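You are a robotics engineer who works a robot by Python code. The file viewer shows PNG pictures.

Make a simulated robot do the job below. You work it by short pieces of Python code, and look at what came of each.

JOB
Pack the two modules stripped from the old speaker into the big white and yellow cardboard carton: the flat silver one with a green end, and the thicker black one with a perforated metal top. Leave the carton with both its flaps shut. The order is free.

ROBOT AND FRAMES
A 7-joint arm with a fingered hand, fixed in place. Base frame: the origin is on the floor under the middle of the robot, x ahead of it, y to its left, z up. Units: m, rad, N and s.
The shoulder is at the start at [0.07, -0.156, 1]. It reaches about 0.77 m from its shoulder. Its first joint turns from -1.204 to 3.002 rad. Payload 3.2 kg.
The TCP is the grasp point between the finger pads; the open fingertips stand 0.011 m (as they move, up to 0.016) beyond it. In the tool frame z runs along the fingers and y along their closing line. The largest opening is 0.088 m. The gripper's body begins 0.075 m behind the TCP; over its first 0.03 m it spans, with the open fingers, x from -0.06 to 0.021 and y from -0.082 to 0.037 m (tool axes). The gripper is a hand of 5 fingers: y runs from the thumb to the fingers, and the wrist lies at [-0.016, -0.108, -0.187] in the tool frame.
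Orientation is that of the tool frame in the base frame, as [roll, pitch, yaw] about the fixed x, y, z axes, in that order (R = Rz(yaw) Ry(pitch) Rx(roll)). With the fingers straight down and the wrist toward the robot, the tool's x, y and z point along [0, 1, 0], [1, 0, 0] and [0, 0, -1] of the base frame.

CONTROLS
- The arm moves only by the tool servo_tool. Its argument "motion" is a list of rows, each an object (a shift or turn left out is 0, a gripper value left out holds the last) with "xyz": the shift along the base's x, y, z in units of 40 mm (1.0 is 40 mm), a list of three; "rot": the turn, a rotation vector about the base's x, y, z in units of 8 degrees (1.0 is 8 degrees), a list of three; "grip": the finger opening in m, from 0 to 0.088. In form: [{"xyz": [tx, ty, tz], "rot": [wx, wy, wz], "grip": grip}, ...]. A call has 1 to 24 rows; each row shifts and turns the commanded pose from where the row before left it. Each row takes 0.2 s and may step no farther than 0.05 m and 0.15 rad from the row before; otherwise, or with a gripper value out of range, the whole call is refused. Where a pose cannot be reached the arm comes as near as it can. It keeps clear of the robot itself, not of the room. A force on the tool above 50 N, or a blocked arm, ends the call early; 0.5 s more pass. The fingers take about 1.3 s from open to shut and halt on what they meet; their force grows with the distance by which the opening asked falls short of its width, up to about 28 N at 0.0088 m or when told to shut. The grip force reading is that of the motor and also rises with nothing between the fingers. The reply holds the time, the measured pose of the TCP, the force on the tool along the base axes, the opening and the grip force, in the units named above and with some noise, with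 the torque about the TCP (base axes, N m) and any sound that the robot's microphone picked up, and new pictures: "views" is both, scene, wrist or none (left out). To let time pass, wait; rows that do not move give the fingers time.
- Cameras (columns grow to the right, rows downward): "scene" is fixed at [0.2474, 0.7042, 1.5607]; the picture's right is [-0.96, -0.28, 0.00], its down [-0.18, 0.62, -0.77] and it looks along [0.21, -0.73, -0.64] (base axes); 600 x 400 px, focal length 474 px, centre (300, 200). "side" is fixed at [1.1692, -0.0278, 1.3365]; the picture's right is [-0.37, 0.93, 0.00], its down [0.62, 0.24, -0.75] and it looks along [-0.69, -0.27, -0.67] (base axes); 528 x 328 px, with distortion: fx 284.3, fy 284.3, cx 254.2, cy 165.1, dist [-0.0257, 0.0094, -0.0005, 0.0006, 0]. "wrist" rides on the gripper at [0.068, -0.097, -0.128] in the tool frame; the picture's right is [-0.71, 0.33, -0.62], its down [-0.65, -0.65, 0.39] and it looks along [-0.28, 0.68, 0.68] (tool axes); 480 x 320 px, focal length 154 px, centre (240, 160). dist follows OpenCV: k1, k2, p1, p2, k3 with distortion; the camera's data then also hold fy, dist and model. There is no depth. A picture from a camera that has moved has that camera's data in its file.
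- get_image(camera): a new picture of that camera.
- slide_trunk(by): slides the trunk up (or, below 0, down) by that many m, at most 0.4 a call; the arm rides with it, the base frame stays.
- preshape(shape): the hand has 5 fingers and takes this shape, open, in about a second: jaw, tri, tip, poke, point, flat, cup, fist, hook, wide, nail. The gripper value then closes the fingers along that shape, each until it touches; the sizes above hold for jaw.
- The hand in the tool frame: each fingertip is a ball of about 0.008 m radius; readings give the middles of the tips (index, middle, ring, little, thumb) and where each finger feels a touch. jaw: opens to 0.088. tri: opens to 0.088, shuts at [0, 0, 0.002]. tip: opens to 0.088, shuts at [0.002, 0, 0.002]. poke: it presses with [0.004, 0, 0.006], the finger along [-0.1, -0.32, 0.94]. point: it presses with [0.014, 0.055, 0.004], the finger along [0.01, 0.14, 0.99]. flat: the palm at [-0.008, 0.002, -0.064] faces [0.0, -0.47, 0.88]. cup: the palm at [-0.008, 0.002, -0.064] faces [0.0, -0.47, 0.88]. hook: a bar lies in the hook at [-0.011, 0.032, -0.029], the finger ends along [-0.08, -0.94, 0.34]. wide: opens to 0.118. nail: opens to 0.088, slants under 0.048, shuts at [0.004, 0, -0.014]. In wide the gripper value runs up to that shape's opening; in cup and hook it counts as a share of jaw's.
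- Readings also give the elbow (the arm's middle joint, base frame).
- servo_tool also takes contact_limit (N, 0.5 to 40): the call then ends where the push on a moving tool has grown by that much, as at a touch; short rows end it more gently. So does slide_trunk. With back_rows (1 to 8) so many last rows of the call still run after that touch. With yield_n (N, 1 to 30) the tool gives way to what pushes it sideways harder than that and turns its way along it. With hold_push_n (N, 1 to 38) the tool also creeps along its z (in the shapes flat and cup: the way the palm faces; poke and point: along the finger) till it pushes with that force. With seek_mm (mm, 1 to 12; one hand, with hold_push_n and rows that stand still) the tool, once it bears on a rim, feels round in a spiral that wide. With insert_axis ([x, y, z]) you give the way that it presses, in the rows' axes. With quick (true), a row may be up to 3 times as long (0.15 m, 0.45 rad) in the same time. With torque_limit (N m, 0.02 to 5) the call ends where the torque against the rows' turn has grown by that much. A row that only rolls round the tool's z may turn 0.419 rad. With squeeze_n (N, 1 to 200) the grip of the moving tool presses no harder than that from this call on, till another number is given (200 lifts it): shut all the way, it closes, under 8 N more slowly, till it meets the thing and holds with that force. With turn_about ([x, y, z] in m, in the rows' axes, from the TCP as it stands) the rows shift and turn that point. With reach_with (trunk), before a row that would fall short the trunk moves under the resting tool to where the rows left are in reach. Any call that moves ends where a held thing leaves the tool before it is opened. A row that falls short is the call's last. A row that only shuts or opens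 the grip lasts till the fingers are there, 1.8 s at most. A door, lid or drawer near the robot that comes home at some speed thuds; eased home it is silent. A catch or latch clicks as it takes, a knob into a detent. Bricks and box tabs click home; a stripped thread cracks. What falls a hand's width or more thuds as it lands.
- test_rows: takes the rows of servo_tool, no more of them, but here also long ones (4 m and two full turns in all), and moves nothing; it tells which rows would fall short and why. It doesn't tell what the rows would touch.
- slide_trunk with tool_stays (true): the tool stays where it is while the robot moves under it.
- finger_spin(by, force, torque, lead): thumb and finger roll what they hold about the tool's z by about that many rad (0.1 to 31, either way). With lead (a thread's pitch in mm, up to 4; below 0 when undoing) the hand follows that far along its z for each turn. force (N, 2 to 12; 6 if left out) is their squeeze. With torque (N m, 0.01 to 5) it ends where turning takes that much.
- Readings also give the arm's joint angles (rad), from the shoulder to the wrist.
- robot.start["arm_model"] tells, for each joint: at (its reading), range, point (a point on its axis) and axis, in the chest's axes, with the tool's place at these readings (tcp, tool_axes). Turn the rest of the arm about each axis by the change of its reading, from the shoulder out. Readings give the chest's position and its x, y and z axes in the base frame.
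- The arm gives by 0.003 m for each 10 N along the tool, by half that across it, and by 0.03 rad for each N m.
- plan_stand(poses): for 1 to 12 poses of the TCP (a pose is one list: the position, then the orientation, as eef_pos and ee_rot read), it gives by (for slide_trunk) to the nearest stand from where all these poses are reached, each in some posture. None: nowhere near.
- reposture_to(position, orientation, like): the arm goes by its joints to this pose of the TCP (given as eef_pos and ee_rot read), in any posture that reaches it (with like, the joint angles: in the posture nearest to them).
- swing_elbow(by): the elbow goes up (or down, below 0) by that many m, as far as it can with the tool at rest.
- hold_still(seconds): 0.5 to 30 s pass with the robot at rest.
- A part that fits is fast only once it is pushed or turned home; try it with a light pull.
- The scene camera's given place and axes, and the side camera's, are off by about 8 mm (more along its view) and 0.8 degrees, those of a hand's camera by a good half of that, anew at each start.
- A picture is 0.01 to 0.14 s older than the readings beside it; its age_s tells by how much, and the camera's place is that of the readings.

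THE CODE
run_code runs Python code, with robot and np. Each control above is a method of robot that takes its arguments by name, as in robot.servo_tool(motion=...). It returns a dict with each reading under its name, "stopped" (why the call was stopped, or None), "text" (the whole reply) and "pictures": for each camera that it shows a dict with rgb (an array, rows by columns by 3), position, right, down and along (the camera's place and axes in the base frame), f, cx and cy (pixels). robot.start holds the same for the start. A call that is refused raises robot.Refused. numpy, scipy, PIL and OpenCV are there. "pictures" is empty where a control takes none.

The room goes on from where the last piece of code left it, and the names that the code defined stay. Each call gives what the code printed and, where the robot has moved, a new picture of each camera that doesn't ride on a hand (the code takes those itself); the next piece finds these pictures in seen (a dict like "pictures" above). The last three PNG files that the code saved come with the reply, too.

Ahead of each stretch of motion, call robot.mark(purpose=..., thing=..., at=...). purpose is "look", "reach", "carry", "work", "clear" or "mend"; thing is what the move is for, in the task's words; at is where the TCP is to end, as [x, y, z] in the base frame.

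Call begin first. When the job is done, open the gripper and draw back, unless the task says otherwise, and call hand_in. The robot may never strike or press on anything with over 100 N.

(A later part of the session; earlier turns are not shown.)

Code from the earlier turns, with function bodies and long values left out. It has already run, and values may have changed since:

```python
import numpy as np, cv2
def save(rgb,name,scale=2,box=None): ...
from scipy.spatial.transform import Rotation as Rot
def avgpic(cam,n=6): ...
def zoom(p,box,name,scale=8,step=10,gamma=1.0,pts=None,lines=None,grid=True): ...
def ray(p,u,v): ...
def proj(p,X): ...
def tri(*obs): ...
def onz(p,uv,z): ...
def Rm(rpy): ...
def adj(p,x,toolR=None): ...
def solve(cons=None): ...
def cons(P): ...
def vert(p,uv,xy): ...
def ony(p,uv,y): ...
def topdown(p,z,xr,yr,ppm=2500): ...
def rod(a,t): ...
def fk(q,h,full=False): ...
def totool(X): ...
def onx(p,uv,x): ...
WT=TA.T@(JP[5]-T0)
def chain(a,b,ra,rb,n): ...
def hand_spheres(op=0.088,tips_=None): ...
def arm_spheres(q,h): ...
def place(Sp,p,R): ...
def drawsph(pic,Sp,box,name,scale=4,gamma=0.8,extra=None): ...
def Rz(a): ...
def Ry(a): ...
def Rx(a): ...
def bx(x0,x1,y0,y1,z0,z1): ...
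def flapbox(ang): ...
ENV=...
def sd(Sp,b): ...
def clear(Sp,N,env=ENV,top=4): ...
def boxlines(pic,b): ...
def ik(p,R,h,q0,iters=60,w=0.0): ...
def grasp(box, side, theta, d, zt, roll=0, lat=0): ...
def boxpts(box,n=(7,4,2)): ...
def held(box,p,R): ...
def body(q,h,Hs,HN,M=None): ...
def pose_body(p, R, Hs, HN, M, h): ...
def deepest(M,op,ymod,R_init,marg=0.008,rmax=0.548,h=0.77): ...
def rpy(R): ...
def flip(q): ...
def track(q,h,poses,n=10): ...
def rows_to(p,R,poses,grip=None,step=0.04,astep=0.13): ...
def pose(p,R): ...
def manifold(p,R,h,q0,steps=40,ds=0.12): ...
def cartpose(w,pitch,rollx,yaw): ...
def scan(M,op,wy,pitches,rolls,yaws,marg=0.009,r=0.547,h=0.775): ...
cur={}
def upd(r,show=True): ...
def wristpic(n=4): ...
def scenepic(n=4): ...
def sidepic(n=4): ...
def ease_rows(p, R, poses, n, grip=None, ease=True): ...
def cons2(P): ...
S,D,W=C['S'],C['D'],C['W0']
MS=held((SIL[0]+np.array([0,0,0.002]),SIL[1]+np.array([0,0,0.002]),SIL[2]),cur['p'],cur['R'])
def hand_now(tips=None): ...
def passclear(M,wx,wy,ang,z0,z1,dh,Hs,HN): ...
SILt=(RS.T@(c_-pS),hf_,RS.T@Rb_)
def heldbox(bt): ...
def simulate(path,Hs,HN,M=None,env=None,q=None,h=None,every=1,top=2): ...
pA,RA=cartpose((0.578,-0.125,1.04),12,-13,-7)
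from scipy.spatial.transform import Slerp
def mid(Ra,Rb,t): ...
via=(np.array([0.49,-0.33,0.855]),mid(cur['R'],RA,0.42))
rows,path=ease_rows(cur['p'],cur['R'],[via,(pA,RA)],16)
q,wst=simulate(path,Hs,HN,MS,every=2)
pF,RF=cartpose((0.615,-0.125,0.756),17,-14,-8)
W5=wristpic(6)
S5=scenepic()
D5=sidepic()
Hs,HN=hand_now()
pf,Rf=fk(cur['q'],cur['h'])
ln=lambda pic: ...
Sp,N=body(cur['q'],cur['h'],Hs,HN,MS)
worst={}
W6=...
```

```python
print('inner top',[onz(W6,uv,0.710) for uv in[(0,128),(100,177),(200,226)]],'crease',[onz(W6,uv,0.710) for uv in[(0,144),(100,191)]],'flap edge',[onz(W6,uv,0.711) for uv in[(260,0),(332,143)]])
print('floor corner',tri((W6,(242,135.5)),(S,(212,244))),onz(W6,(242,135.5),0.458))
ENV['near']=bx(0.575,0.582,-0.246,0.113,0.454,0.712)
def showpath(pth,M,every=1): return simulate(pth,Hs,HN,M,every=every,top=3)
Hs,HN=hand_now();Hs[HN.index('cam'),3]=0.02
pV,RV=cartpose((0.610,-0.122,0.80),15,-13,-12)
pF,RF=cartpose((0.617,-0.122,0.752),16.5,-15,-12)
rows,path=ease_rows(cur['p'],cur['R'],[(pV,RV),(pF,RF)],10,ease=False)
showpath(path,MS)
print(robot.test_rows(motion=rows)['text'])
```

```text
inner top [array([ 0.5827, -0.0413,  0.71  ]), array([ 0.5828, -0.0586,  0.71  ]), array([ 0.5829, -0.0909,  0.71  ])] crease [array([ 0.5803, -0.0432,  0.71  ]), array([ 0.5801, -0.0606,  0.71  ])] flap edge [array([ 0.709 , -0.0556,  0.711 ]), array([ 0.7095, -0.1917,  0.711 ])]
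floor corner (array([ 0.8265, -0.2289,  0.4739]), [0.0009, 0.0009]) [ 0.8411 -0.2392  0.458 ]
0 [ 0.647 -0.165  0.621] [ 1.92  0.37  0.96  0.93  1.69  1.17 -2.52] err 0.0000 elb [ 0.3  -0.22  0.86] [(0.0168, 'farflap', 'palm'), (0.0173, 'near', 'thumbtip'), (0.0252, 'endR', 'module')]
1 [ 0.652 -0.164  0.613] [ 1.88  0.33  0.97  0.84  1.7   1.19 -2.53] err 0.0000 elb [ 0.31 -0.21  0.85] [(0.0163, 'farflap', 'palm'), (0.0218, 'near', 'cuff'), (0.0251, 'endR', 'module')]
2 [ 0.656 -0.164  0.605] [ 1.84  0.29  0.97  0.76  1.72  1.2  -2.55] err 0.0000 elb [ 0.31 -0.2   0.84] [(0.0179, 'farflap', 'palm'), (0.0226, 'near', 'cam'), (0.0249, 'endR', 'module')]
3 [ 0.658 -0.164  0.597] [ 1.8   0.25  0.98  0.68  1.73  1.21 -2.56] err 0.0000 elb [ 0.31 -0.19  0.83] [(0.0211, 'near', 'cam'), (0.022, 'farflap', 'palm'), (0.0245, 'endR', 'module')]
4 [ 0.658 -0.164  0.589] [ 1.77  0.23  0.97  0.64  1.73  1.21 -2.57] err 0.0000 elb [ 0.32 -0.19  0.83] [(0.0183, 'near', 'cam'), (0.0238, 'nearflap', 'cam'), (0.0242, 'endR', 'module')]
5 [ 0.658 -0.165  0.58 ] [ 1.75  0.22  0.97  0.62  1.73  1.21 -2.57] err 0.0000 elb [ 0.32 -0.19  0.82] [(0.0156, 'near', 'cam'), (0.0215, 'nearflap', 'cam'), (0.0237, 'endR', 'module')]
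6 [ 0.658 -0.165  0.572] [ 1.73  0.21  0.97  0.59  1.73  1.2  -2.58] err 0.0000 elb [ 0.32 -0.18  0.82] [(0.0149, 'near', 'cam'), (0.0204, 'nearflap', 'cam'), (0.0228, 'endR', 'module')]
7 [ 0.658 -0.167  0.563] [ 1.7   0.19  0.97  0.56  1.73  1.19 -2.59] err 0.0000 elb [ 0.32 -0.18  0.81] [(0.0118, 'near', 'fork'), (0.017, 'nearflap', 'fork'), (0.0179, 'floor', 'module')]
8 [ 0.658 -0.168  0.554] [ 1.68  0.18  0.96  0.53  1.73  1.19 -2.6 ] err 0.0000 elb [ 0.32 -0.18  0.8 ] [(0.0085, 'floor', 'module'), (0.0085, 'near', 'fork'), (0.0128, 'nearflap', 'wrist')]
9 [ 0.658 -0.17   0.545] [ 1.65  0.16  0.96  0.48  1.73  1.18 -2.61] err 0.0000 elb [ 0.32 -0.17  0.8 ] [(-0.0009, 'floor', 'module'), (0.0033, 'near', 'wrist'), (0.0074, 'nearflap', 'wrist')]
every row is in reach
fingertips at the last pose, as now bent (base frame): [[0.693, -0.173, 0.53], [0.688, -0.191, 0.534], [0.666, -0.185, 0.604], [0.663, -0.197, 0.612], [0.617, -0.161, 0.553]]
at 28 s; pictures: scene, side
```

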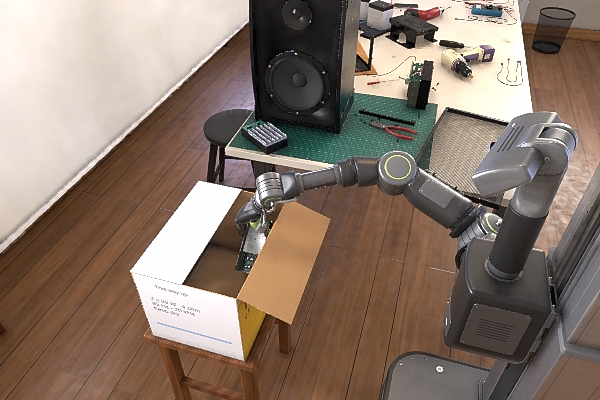

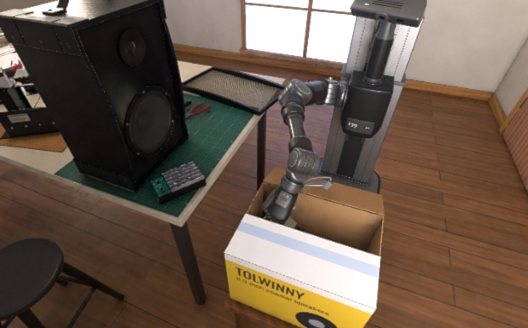

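```python
pV,RV=cartpose((0.609,-0.108,0.80),15,-13,-12)
pF,RF=cartpose((0.6155,-0.103,0.753),16.5,-15,-12)
m=place(MS,pF,RF);print('low',m[np.argsort(m[:,2])[:4],:3])
rows,path=ease_rows(cur['p'],cur['R'],[(pV,RV),(pF,RF)],10,ease=False)
q,w=simulate(path,Hs,HN,MS,every=3,top=4)
upd(robot.servo_tool(motion=rows,contact_limit=2.5))
W7=wristpic(4);zoom(W7,(0,0,480,320),'a.png',3,step=20,lines=boxlines(W7,heldbox(SILt)),gamma=0.6)
S7=scenepic();zoom(S7,(160,160,360,330),'b.png',6,gamma=0.7)
D7=sidepic();zoom(D7,(230,130,390,260),'c.png',7,gamma=0.8)
print('wrist',cur['p']+cur['R']@WT)
```

```text
low [[ 0.6853 -0.0817  0.4581]
 [ 0.6649 -0.0751  0.4652]
 [ 0.6444 -0.0684  0.4723]
 [ 0.6939 -0.0711  0.473 ]]
2 [ 0.654 -0.153  0.606] [ 1.84  0.27  0.97  0.77  1.71  1.2  -2.53] err 0.0000 elb [ 0.31 -0.2   0.84] [(0.018, 'farflap', 'palm'), (0.0223, 'near', 'cuff'), (0.0259, 'nearflap', 'cam'), (0.0364, 'endR', 'module')]
5 [ 0.657 -0.15   0.582] [ 1.76  0.19  0.97  0.62  1.73  1.22 -2.55] err 0.0000 elb [ 0.32 -0.18  0.82] [(0.0151, 'near', 'cam'), (0.0211, 'nearflap', 'cam'), (0.0318, 'farflap', 'palm'), (0.0383, 'endR', 'module')]
8 [ 0.657 -0.151  0.556] [ 1.68  0.14  0.97  0.53  1.73  1.2  -2.57] err 0.0000 elb [ 0.32 -0.17  0.8 ] [(0.0076, 'near', 'fork'), (0.01, 'floor', 'module'), (0.0127, 'nearflap', 'wrist'), (0.0376, 'endR', 'module')]
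9 [ 0.657 -0.151  0.546] [ 1.65  0.12  0.96  0.48  1.73  1.2  -2.58] err 0.0000 elb [ 0.32 -0.16  0.8 ] [(0.0001, 'floor', 'module'), (0.0027, 'near', 'wrist'), (0.0066, 'nearflap', 'wrist'), (0.037, 'endR', 'module')]
clock: 32.7
eef_pos: [0.6566, -0.1503, 0.545]
ee_rot: [-2.858, 0.263, 1.366]
wrist_force: [-0.3, 0.2, -1.4]
ft_torque: [0.0, -0.01, 0.0]
gripper_width: 0.0623
gripper_force: 20.5
shape: tri
fingertips: [[0.01, 0.0389, 0.0007], [-0.0098, 0.0387, 0.0029], [-0.0283, -0.0034, -0.0565], [-0.0417, -0.0051, -0.0608], [0.0, -0.0412, 0.0032]]
touch: [[0.01, 0.0345, -0.0027], [-0.0091, 0.0337, 0.0037], -, -, [-0.0008, -0.0352, 0.0037]]
joint angles: [1.67, 0.148, 0.962, 0.545, 1.71, 1.19, -2.553]
elbow: [0.3225, -0.171, 0.8005]
joints allow a turn about the tool's z of: [0.175, -0.349]
trunk travel left (down, up): [-0.415, 0.425]
chest position: [0.0017, -0.0002, 0.7913]
chest axes: [[1.0, 0.0, -0.0015], [0.0, 1.0, 0.001], [0.0015, -0.001, 1.0]]
wrist [ 0.6145 -0.1019  0.7515]
at 33 s; pictures: scene, side, a.png, b.png, c.png
```

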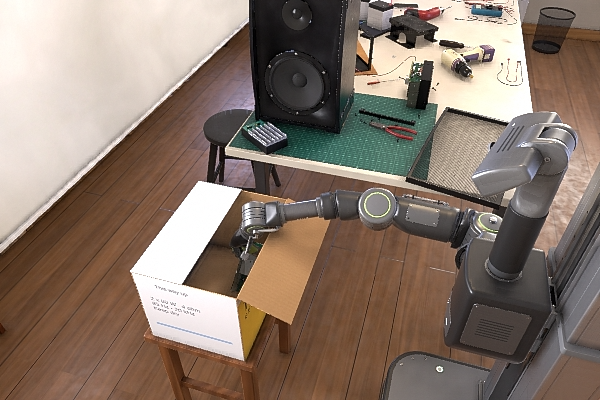

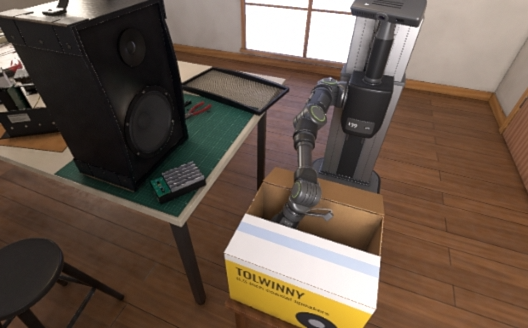

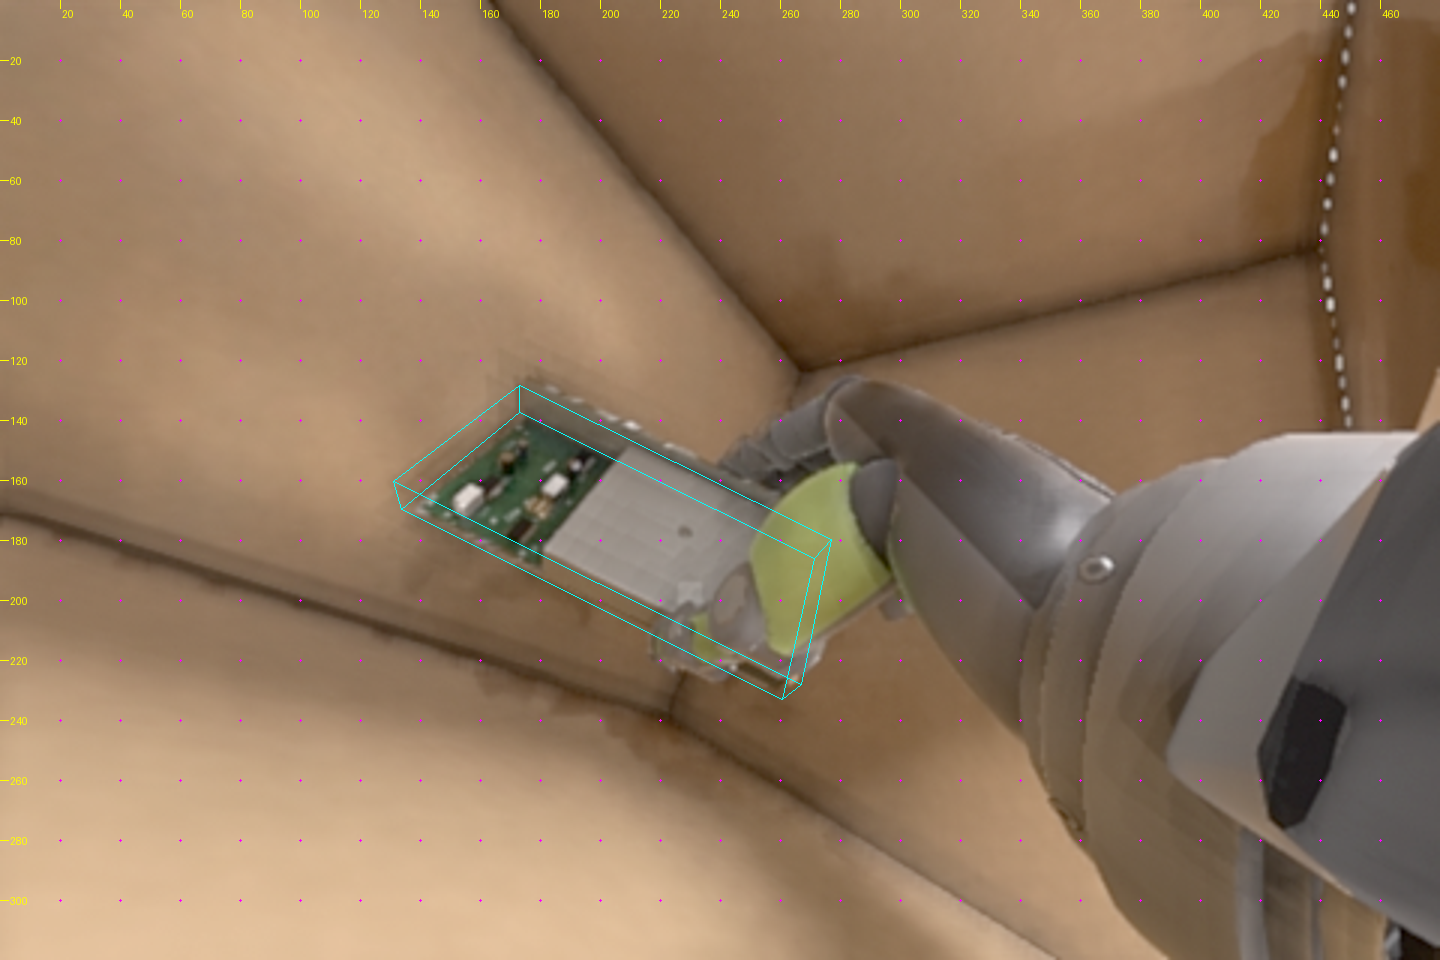

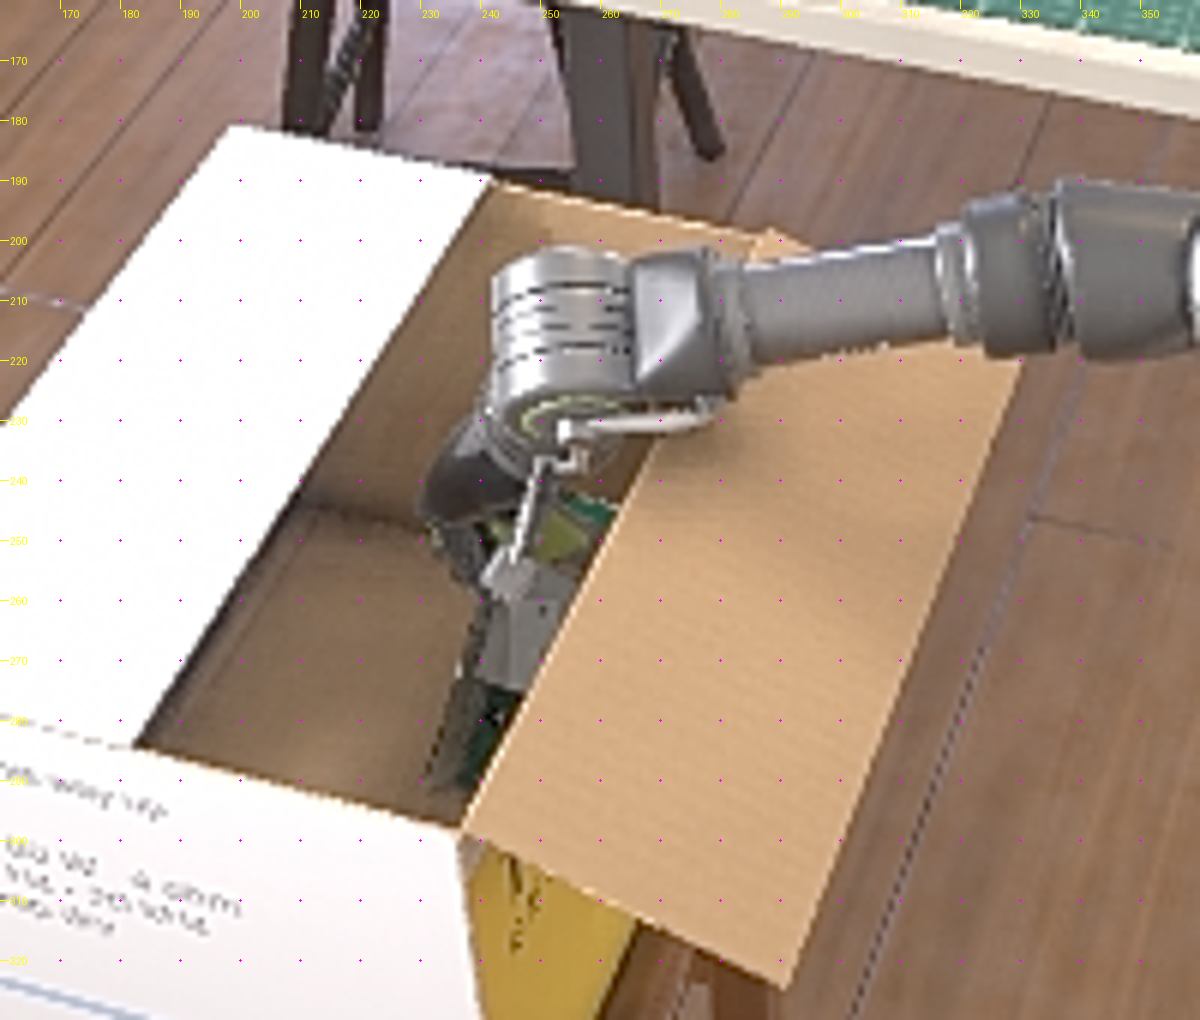

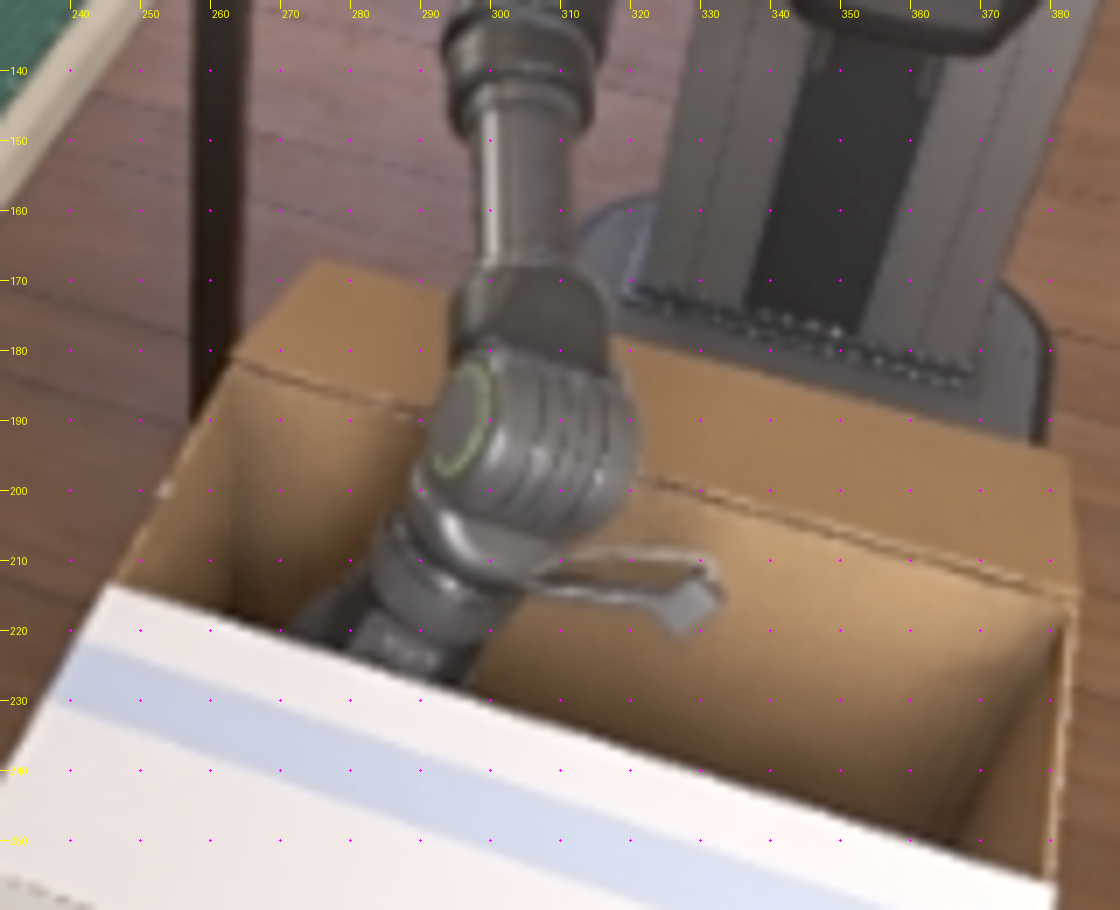

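```python
print('far corner',tri((W7,(267,123.5)),(W6,(242,135.5))),'near corner',onx(W7,(223.5,238),0.583),ony(W7,(223.5,238),-0.239),'near floor edge',onx(W7,(0,171),0.583),'far floor edge',onx(W7,(163,0),0.84),onx(W7,(267,123.5),0.84),ony(W7,(267,123.5),-0.239))
print('low corner',tri((W7,(174,139)),(S7,(232.5,291.5))))
m=place(MS,cur['p'],cur['R']);print(m[np.argsort(m[:,2])[:2],:3])
zoom(W7,(125,110,245,215),'a.png',9,step=5,gamma=0.7)
zoom(S7,(220,245,260,300),'b.png',16,step=5,gamma=0.55)
```

```text
far corner (array([ 0.8519, -0.2468,  0.4453]), [0.0001, 0.0001]) near corner [ 0.583  -0.2435  0.4534] [ 0.5837 -0.239   0.4583] near floor edge [0.583  0.0135 0.4647] far floor edge [0.84   0.0249 0.4571] [ 0.84   -0.2362  0.457 ] [ 0.8431 -0.239   0.4539]
low corner (array([ 0.6891, -0.0818,  0.459 ]), [0.005, 0.005])
[[ 0.6853 -0.0808  0.4568]
 [ 0.6648 -0.0743  0.4638]]
at 33 s; pictures: a.png, b.png
```

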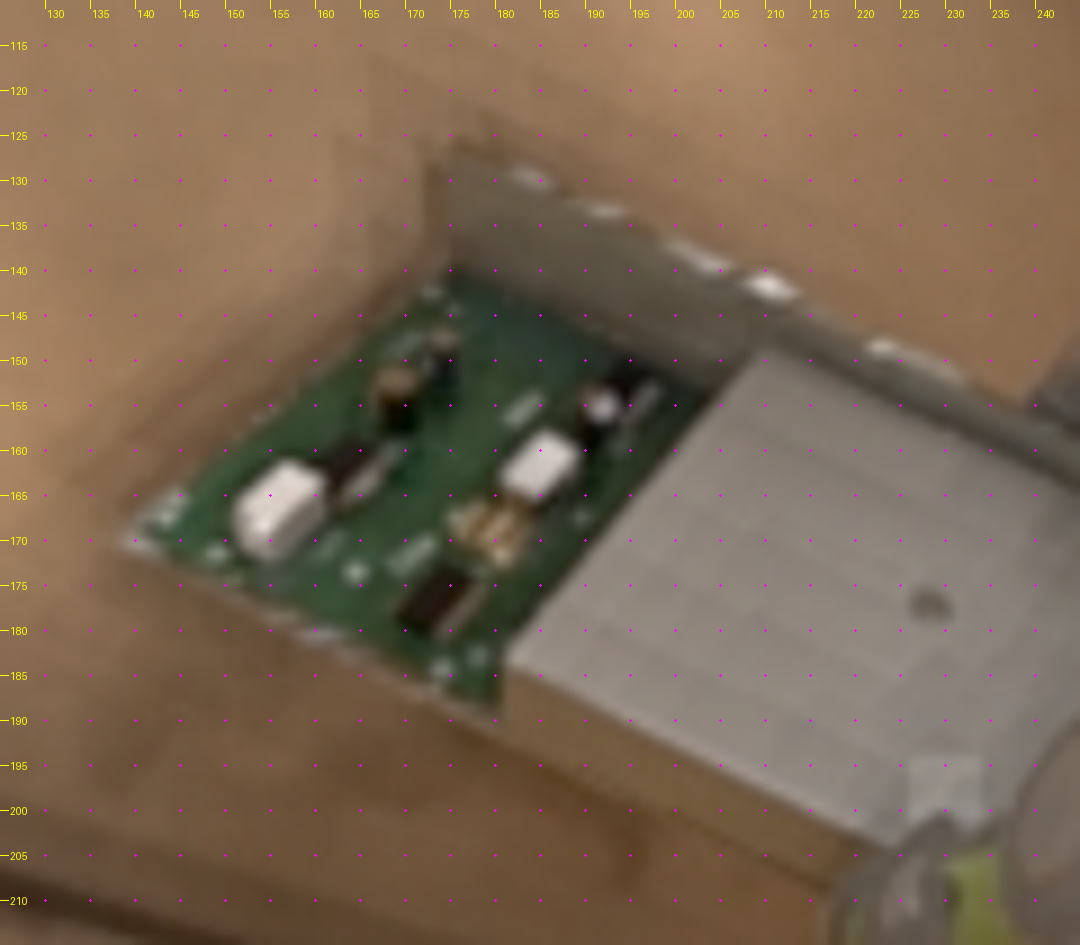

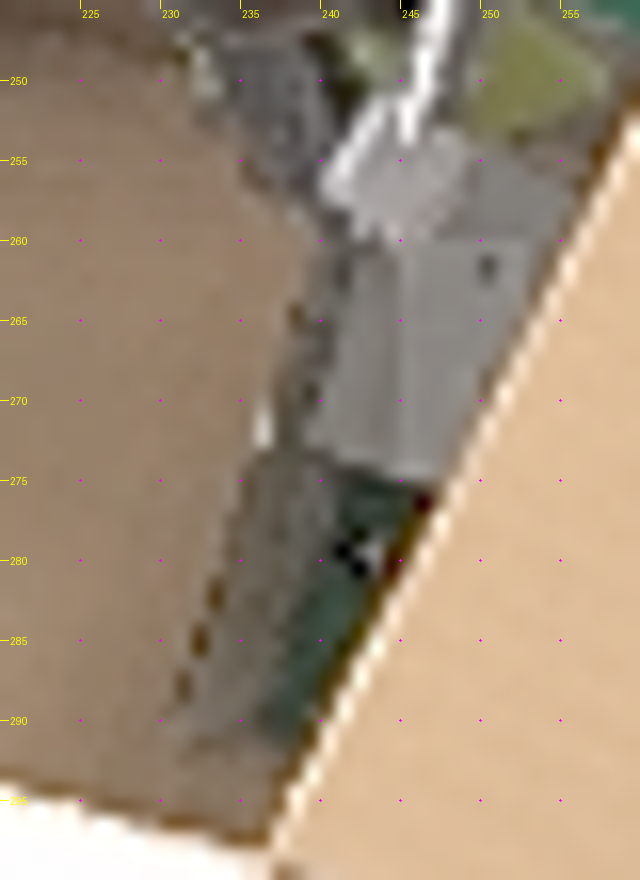

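```python
robot.mark(purpose='clear',thing='flat silver module with a green end',at=cur['p'].tolist())
upd(robot.servo_tool(motion=[{'grip':0.074},{'grip':0.074}]))
W8=wristpic(4);zoom(W8,(0,0,480,320),'a.png',3,step=20,gamma=0.6)
S8=scenepic();zoom(S8,(160,160,360,330),'b.png',6,gamma=0.7)
```

```text
clock: 34.3
eef_pos: [0.6564, -0.1501, 0.5451]
ee_rot: [-2.856, 0.263, 1.367]
wrist_force: [-0.6, 1.1, -0.7]
mean force: [0.14, 0.03, -0.54]
ft_torque: [0.04, -0.01, -0.01]
gripper_width: 0.0726
gripper_force: 0.1
shape: tri
fingertips: [[0.0091, 0.0395, 0.0018], [-0.0094, 0.0443, 0.0026], [-0.0284, -0.0041, -0.0482], [-0.0419, -0.0067, -0.0539], [-0.0001, -0.046, 0.0029]]
joint angles: [1.67, 0.147, 0.963, 0.541, 1.712, 1.192, -2.555]
elbow: [0.3206, -0.17, 0.7988]
joints allow a turn about the tool's z of: [0.175, -0.349]
trunk travel left (down, up): [-0.415, 0.425]
chest position: [0.0017, -0.0001, 0.7913]
chest axes: [[1.0, 0.0, -0.0013], [0.0, 1.0, 0.0009], [0.0013, -0.0009, 1.0]]
at 34 s; pictures: scene, side, a.png, b.png
```

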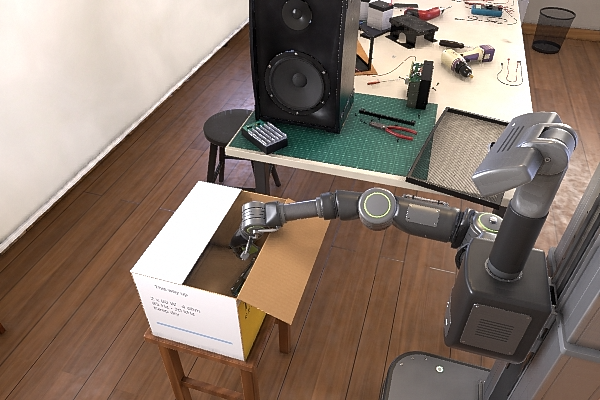

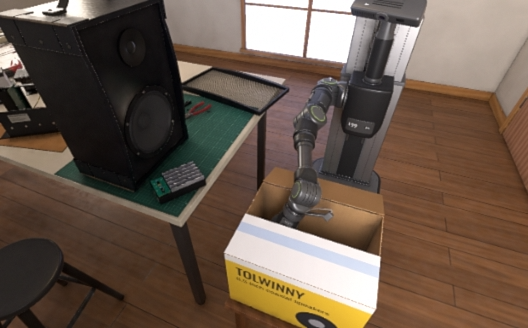

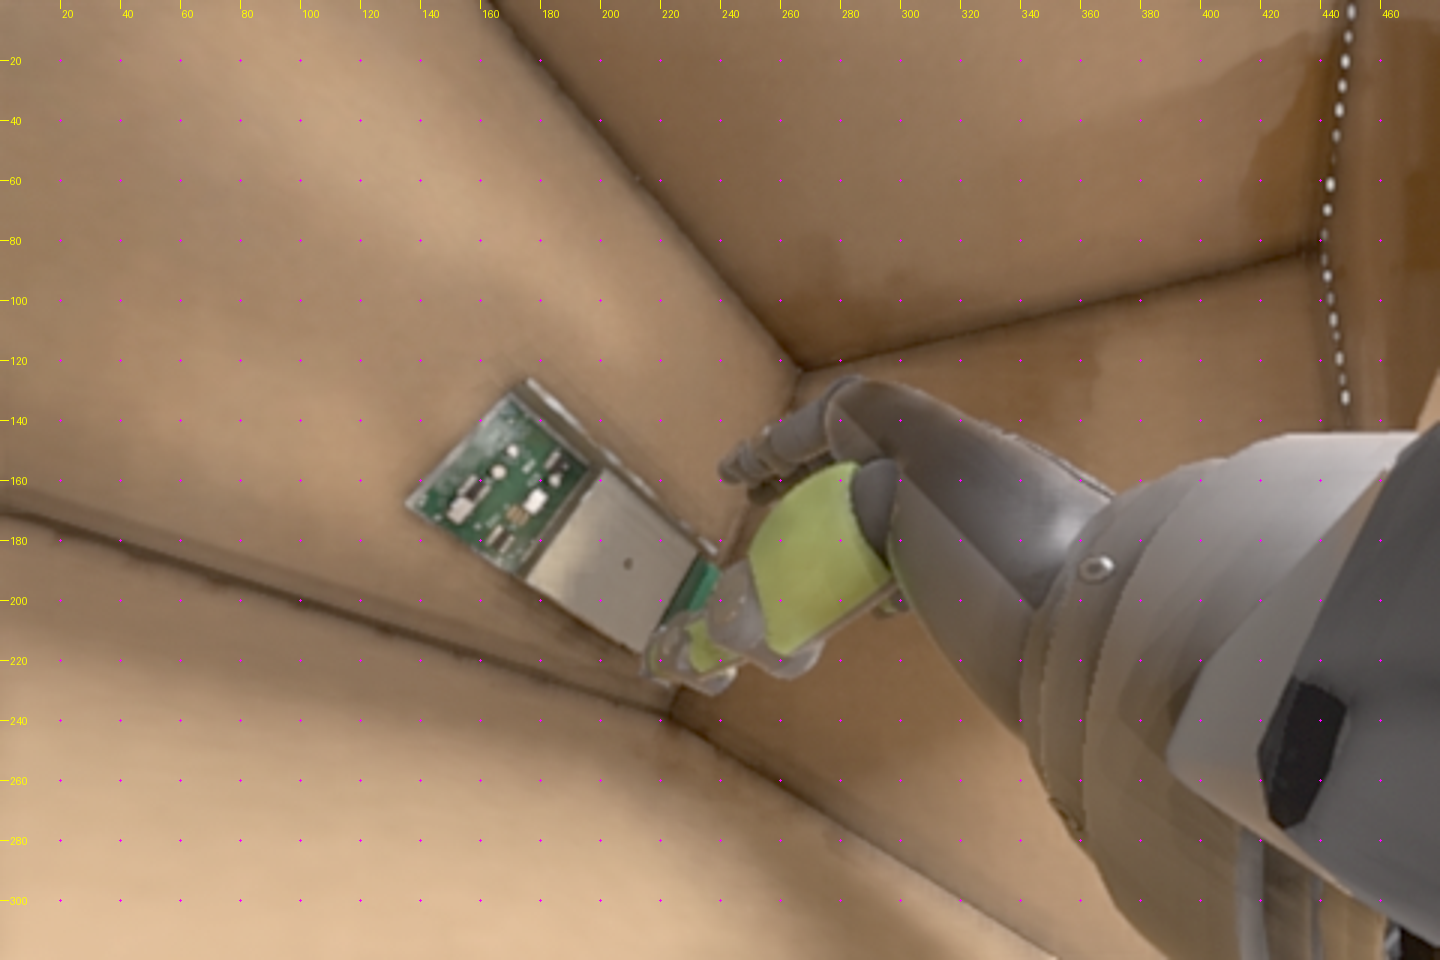

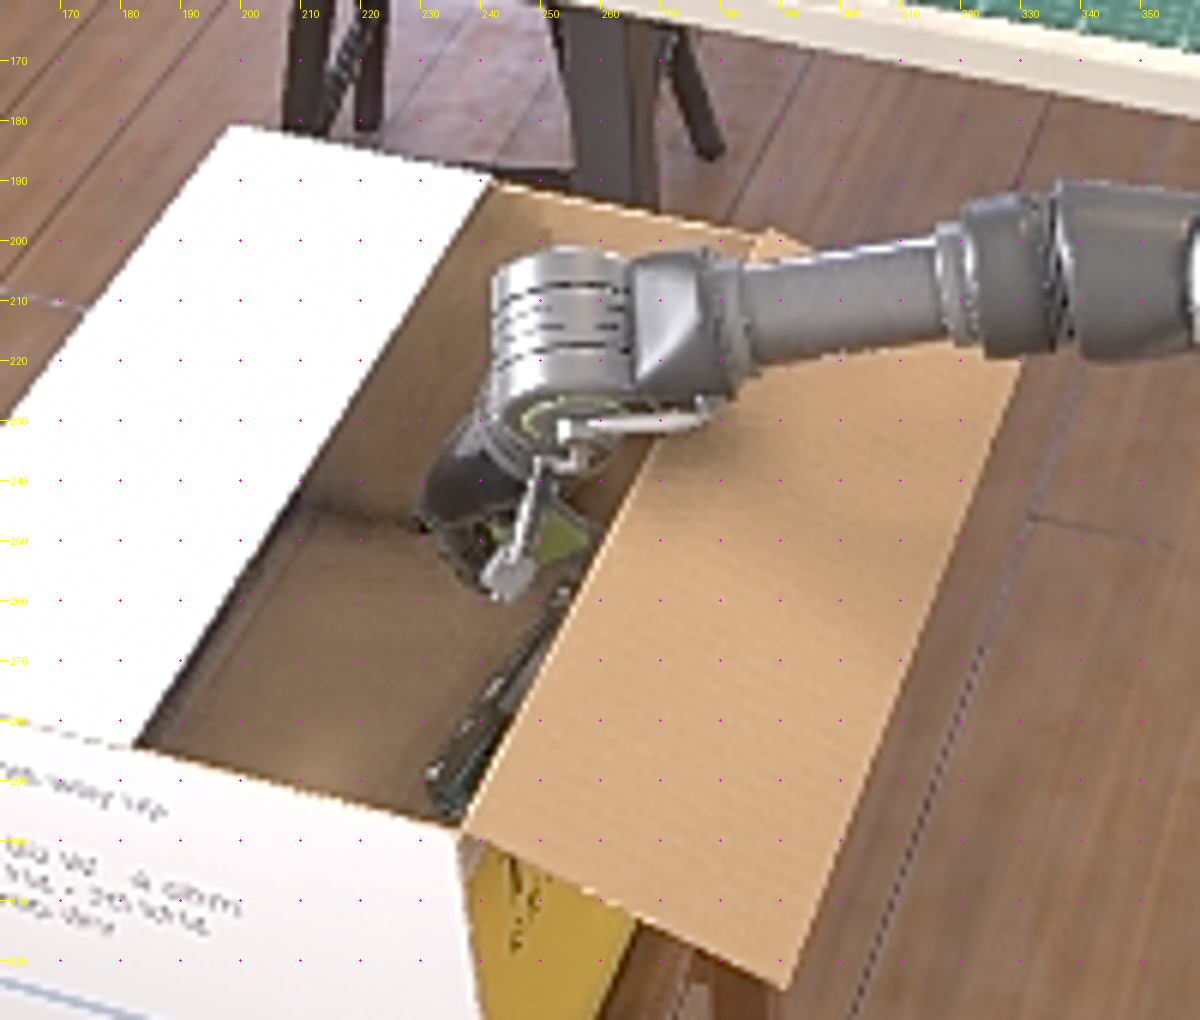

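```python
print('silver rests',[onz(W8,uv,z).round(3) for uv,z in[((134,168),0.458),((176,126),0.481),((239,184),0.481),((213,217),0.472)]])
BLK=(np.array([0.7172,-0.4539,0.7572]),np.array([0.067,0.0385,0.014]),Rz(np.radians(-35.2)))
FIN=(BLK[0]+BLK[2]@np.array([-0.015,0,0.019]),np.array([0.05,0.035,0.005]),BLK[2])
ENV['floor']=bx(0.55,0.87,-0.27,0.135,0.42,0.456);ENV['near']=bx(0.575,0.583,-0.246,0.113,0.454,0.712);ENV['farflap']=bx(0.710,0.846,-0.247,0.114,0.707,0.712)
Hs,HN=hand_now();Hs[HN.index('cam'),3]=0.02
outp=[cartpose((0.609,-0.108,0.80),15,-13,-12),cartpose((0.582,-0.115,0.845),12,-12,-8),cartpose((0.579,-0.12,0.90),12,-12,-7)]
rows_out,path=ease_rows(cur['p'],cur['R'],outp,9)
qo,w=simulate(path,Hs,HN,None,top=3)
Sp,N=body(qo,cur['h'],Hs,HN);print([clear(Sp+np.array([0,0,dz,0]),N,top=1)[0] for dz in np.arange(0,0.131,0.02)])
hB=cur['h']+0.13
pB,RB=grasp(BLK,-1,47,0.028,0.762);preB=pB+np.array([-0.03,0.025,0.075])
Hw,HwN=hand_spheres(0.118);Hw[HwN.index('cam'),3]=0.02
envB=dict(ENV,blk=BLK,fin=FIN)
qa,e=ik(preB,RB,hB,[1.9,0.8,1.2,0.8,-0.6,-0.9,-2.3],200);print(qa,e)
pa=fk(qo,hB)[0]
for q in manifold(preB,RB,hB,qa)[::3]:
    pth=[qo+(q-qo)*t for t in np.linspace(0,1,21)]
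    cl=min(clear(*body(x,hB,Hw,HwN),env=envB,top=1)[0] for x in pth)
    tc=np.array([fk(x,hB)[0] for x in pth]);u=(preB-pa)/np.linalg.norm(preB-pa);dv=tc-pa;dev=np.linalg.norm(dv-np.outer(dv@u,u),axis=1).max()
    print(q.round(2),fk(q,hB,True)[2][3].round(3),cl,'dev %.2f len %.2f'%(dev,np.linalg.norm(np.diff(tc,axis=0),axis=1).sum()))
```

```text
silver rests [array([ 0.627, -0.062,  0.458]), array([ 0.693, -0.071,  0.481]), array([ 0.674, -0.205,  0.481]), array([ 0.609, -0.189,  0.472])]
0 [ 0.657 -0.15   0.554] [ 1.68  0.15  0.97  0.54  1.72  1.2  -2.56] err 0.0000 elb [ 0.32 -0.17  0.8 ] [(0.0055, 'near', 'fork'), (0.0111, 'nearflap', 'wrist'), (0.0403, 'endR', 'little')]
1 [ 0.657 -0.15   0.571] [ 1.73  0.18  0.97  0.59  1.72  1.21 -2.55] err 0.0000 elb [ 0.32 -0.18  0.81] [(0.0123, 'near', 'cam'), (0.0188, 'nearflap', 'cam'), (0.0385, 'farflap', 'palm')]
2 [ 0.657 -0.15   0.591] [ 1.78  0.21  0.98  0.65  1.72  1.22 -2.54] err 0.0000 elb [ 0.32 -0.18  0.83] [(0.0177, 'near', 'cam'), (0.0237, 'nearflap', 'cam'), (0.0257, 'farflap', 'palm')]
3 [ 0.653 -0.15   0.611] [ 1.85  0.27  0.98  0.77  1.71  1.22 -2.52] err 0.0000 elb [ 0.31 -0.2   0.84] [(0.0154, 'farflap', 'palm'), (0.0182, 'near', 'thumbtip'), (0.029, 'nearflap', 'cuff')]
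4 [ 0.646 -0.15   0.63 ] [ 1.93  0.34  0.98  0.91  1.69  1.21 -2.49] err 0.0000 elb [ 0.3  -0.22  0.86] [(0.0105, 'near', 'thumbtip'), (0.0138, 'farflap', 'palm'), (0.0319, 'nearflap', 'cuff')]
5 [ 0.643 -0.151  0.65 ] [ 1.97  0.37  0.99  0.96  1.7   1.22 -2.51] err 0.0000 elb [ 0.3  -0.22  0.87] [(0.0074, 'near', 'thumbtip'), (0.0118, 'farflap', 'ring'), (0.0253, 'nearflap', 'thumb')]
6 [ 0.642 -0.152  0.67 ] [ 2.    0.37  1.    0.94  1.71  1.26 -2.54] err 0.0000 elb [ 0.3  -0.22  0.88] [(0.0063, 'near', 'thumbtip'), (0.0112, 'farflap', 'index'), (0.0192, 'nearflap', 'thumb')]
7 [ 0.642 -0.154  0.687] [ 2.02  0.37  1.01  0.92  1.72  1.28 -2.57] err 0.0000 elb [ 0.29 -0.22  0.88] [(0.0057, 'near', 'thumbtip'), (0.0098, 'farflap', 'index'), (0.0143, 'nearflap', 'thumb')]
8 [ 0.642 -0.155  0.696] [ 2.03  0.36  1.02  0.9   1.73  1.3  -2.59] err 0.0000 elb [ 0.29 -0.22  0.89] [(0.0056, 'near', 'thumbtip'), (0.0101, 'farflap', 'index'), (0.013, 'nearflap', 'thumbtip')]
[(0.0056, 'near', 'thumbtip'), (0.0093, 'near', 'thumbtip'), (0.0228, 'farflap', 'middletip'), (0.0358, 'farflap', 'indextip'), (0.0521, 'farflap', 'indextip'), (0.0701, 'farflap', 'indextip'), (0.0889, 'farflap', 'indextip')]
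[ 2.1365  1.1     0.8886  1.0969 -0.8558 -0.6039 -1.5667] 1.780690978711283e-05
[ 1.71 -0.04 -1.56  1.1   2.4  -1.33 -2.4 ] [ 0.318 -0.173  0.955] (-0.0301, 'table', 'thumb') dev 0.20 len 0.55
[ 1.85 -0.02 -1.34  1.1   2.2  -1.24 -2.48] [ 0.312 -0.177  0.985] (-0.0226, 'table', 'thumb') dev 0.16 len 0.46
[ 1.99  0.03 -1.12  1.1   1.99 -1.13 -2.55] [ 0.302 -0.187  1.013] (-0.0207, 'table', 'thumbtip') dev 0.14 len 0.40
[ 2.12  0.11 -0.91  1.1   1.78 -1.01 -2.59] [ 0.288 -0.204  1.036] (-0.0025, 'fin', 'thumbtip') dev 0.11 len 0.36
[ 2.23  0.21 -0.71  1.1   1.55 -0.89 -2.61] [ 0.273 -0.225  1.052] (0.0103, 'fin', 'thumbtip') dev 0.10 len 0.34
[ 2.32  0.33 -0.52  1.1   1.31 -0.77 -2.59] [ 0.256 -0.248  1.061] (0.0377, 'fin', 'thumbtip') dev 0.10 len 0.33
[ 2.38  0.45 -0.35  1.1   1.05 -0.66 -2.52] [ 0.241 -0.272  1.063] (0.0515, 'fin', 'thumbtip') dev 0.11 len 0.35
[ 2.42  0.56 -0.19  1.1   0.78 -0.59 -2.42] [ 0.228 -0.293  1.059] (0.0547, 'fin', 'thumbtip') dev 0.12 len 0.37
[ 2.43  0.67 -0.05  1.1   0.51 -0.53 -2.29] [ 0.218 -0.311  1.051] (0.0547, 'fin', 'thumbtip') dev 0.14 len 0.39
[ 2.43  0.76  0.09  1.1   0.23 -0.5  -2.14] [ 0.21  -0.326  1.041] (0.0547, 'fin', 'thumbtip') dev 0.15 len 0.42
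[ 2.41  0.85  0.23  1.1  -0.05 -0.5  -1.98] [ 0.203 -0.338  1.029] (0.0547, 'fin', 'thumbtip') dev 0.16 len 0.44
[ 2.37  0.94  0.4   1.1  -0.32 -0.51 -1.83] [ 0.198 -0.349  1.015] (0.0547, 'fin', 'thumbtip') dev 0.18 len 0.46
[ 2.29  1.02  0.59  1.1  -0.57 -0.54 -1.7 ] [ 0.195 -0.358  1.   ] (0.0547, 'fin', 'thumbtip') dev 0.19 len 0.48
[ 2.18  1.08  0.81  1.1  -0.79 -0.59 -1.59] [ 0.192 -0.365  0.983] (0.0545, 'spk2', 'wrist') dev 0.19 len 0.49
[ 2.04  1.13  1.06  1.1  -0.98 -0.64 -1.52] [ 0.192 -0.37   0.967] (0.054, 'spk2', 'wrist') dev 0.19 len 0.49
[ 1.87  1.16  1.32  1.1  -1.13 -0.69 -1.47] [ 0.192 -0.372  0.952] (0.0537, 'spk2', 'wrist') dev 0.19 len 0.49
[ 1.68  1.17  1.59  1.1  -1.27 -0.75 -1.44] [ 0.194 -0.373  0.937] (0.0535, 'spk2', 'wrist') dev 0.19 len 0.49
[ 1.5   1.16  1.87  1.1  -1.4  -0.81 -1.42] [ 0.196 -0.372  0.922] (0.0534, 'spk2', 'wrist') dev 0.19 len 0.49
[ 1.33  1.12  2.14  1.1  -1.53 -0.88 -1.41] [ 0.2   -0.369  0.906] (0.0533, 'spk2', 'wrist') dev 0.20 len 0.51
[ 1.17  1.06  2.42  1.1  -1.67 -0.95 -1.41] [ 0.206 -0.363  0.888] (0.0487, 'grille', 'elbow') dev 0.20 len 0.53
at 34 s; pictures: none, as the robot has not moved
```

```python
outp=[cartpose((0.609,-0.108,0.80),15,-13,-12),cartpose((0.583,-0.115,0.845),12,-12,-8),cartpose((0.580,-0.12,0.90),12,-12,-7)]
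rows_out,path=ease_rows(cur['p'],cur['R'],outp,11,grip=0.066)
robot.mark(purpose='clear',thing='carton',at=(path[-1][0]+np.array([0,0,0.13])).tolist())
r=upd(robot.servo_tool(motion=rows_out))
Hs,HN=hand_now();Hs[HN.index('cam'),3]=0.02
Sp=place(Hs,cur['p'],cur['R']);cl=min(clear(Sp+np.array([0,0,dz,0]),HN,top=1)[0] for dz in np.arange(0,0.131,0.01));print(cl)
if not r['stopped'] and cl[0]>0.005:
    upd(robot.slide_trunk(by=0.13))
W9=wristpic(4);zoom(W9,(0,0,480,320),'a.png',3,step=20,gamma=0.7)
```

```text
clock: 37.1
eef_pos: [0.6403, -0.1551, 0.6973]
ee_rot: [-2.931, 0.213, 1.441]
wrist_force: [-0.5, -0.2, -0.1]
ft_torque: [0.01, -0.03, 0.01]
gripper_width: 0.064
gripper_force: 0.0
shape: tri
fingertips: [[0.0094, 0.037, 0.0013], [-0.0104, 0.0413, 0.0038], [-0.0284, -0.0041, -0.0482], [-0.0419, -0.0067, -0.0539], [0.0003, -0.041, 0.0029]]
joint angles: [2.037, 0.367, 1.028, 0.915, 1.716, 1.311, -2.578]
elbow: [0.2901, -0.2212, 0.8827]
joints allow a turn about the tool's z of: [0.698, -0.349]
trunk travel left (down, up): [-0.415, 0.425]
chest position: [0.0016, -0.0002, 0.7913]
chest axes: [[1.0, 0.0, -0.0012], [0.0, 1.0, 0.001], [0.0012, -0.001, 1.0]]
(0.0091, 'near', 'thumbtip')
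clock: 39.2
eef_pos: [0.6408, -0.1547, 0.8253]
ee_rot: [-2.931, 0.213, 1.441]
wrist_force: [-0.1, 0.0, 0.6]
ft_torque: [0.02, -0.01, 0.01]
gripper_width: 0.064
gripper_force: 0.1
shape: tri
fingertips: [[0.0094, 0.037, 0.0013], [-0.0104, 0.0413, 0.0038], [-0.0284, -0.0041, -0.0482], [-0.0419, -0.0067, -0.0539], [0.0003, -0.041, 0.0029]]
joint angles: [2.033, 0.363, 1.03, 0.908, 1.717, 1.311, -2.58]
elbow: [0.2919, -0.2198, 1.0146]
trunk travel left (down, up): [-0.545, 0.295]
chest position: [0.0022, -0.002, 0.9204]
chest axes: [[1.0, 0.0, -0.0014], [0.0, 1.0, 0.0011], [0.0014, -0.0011, 1.0]]
at 39 s; pictures: scene, side, a.png
```

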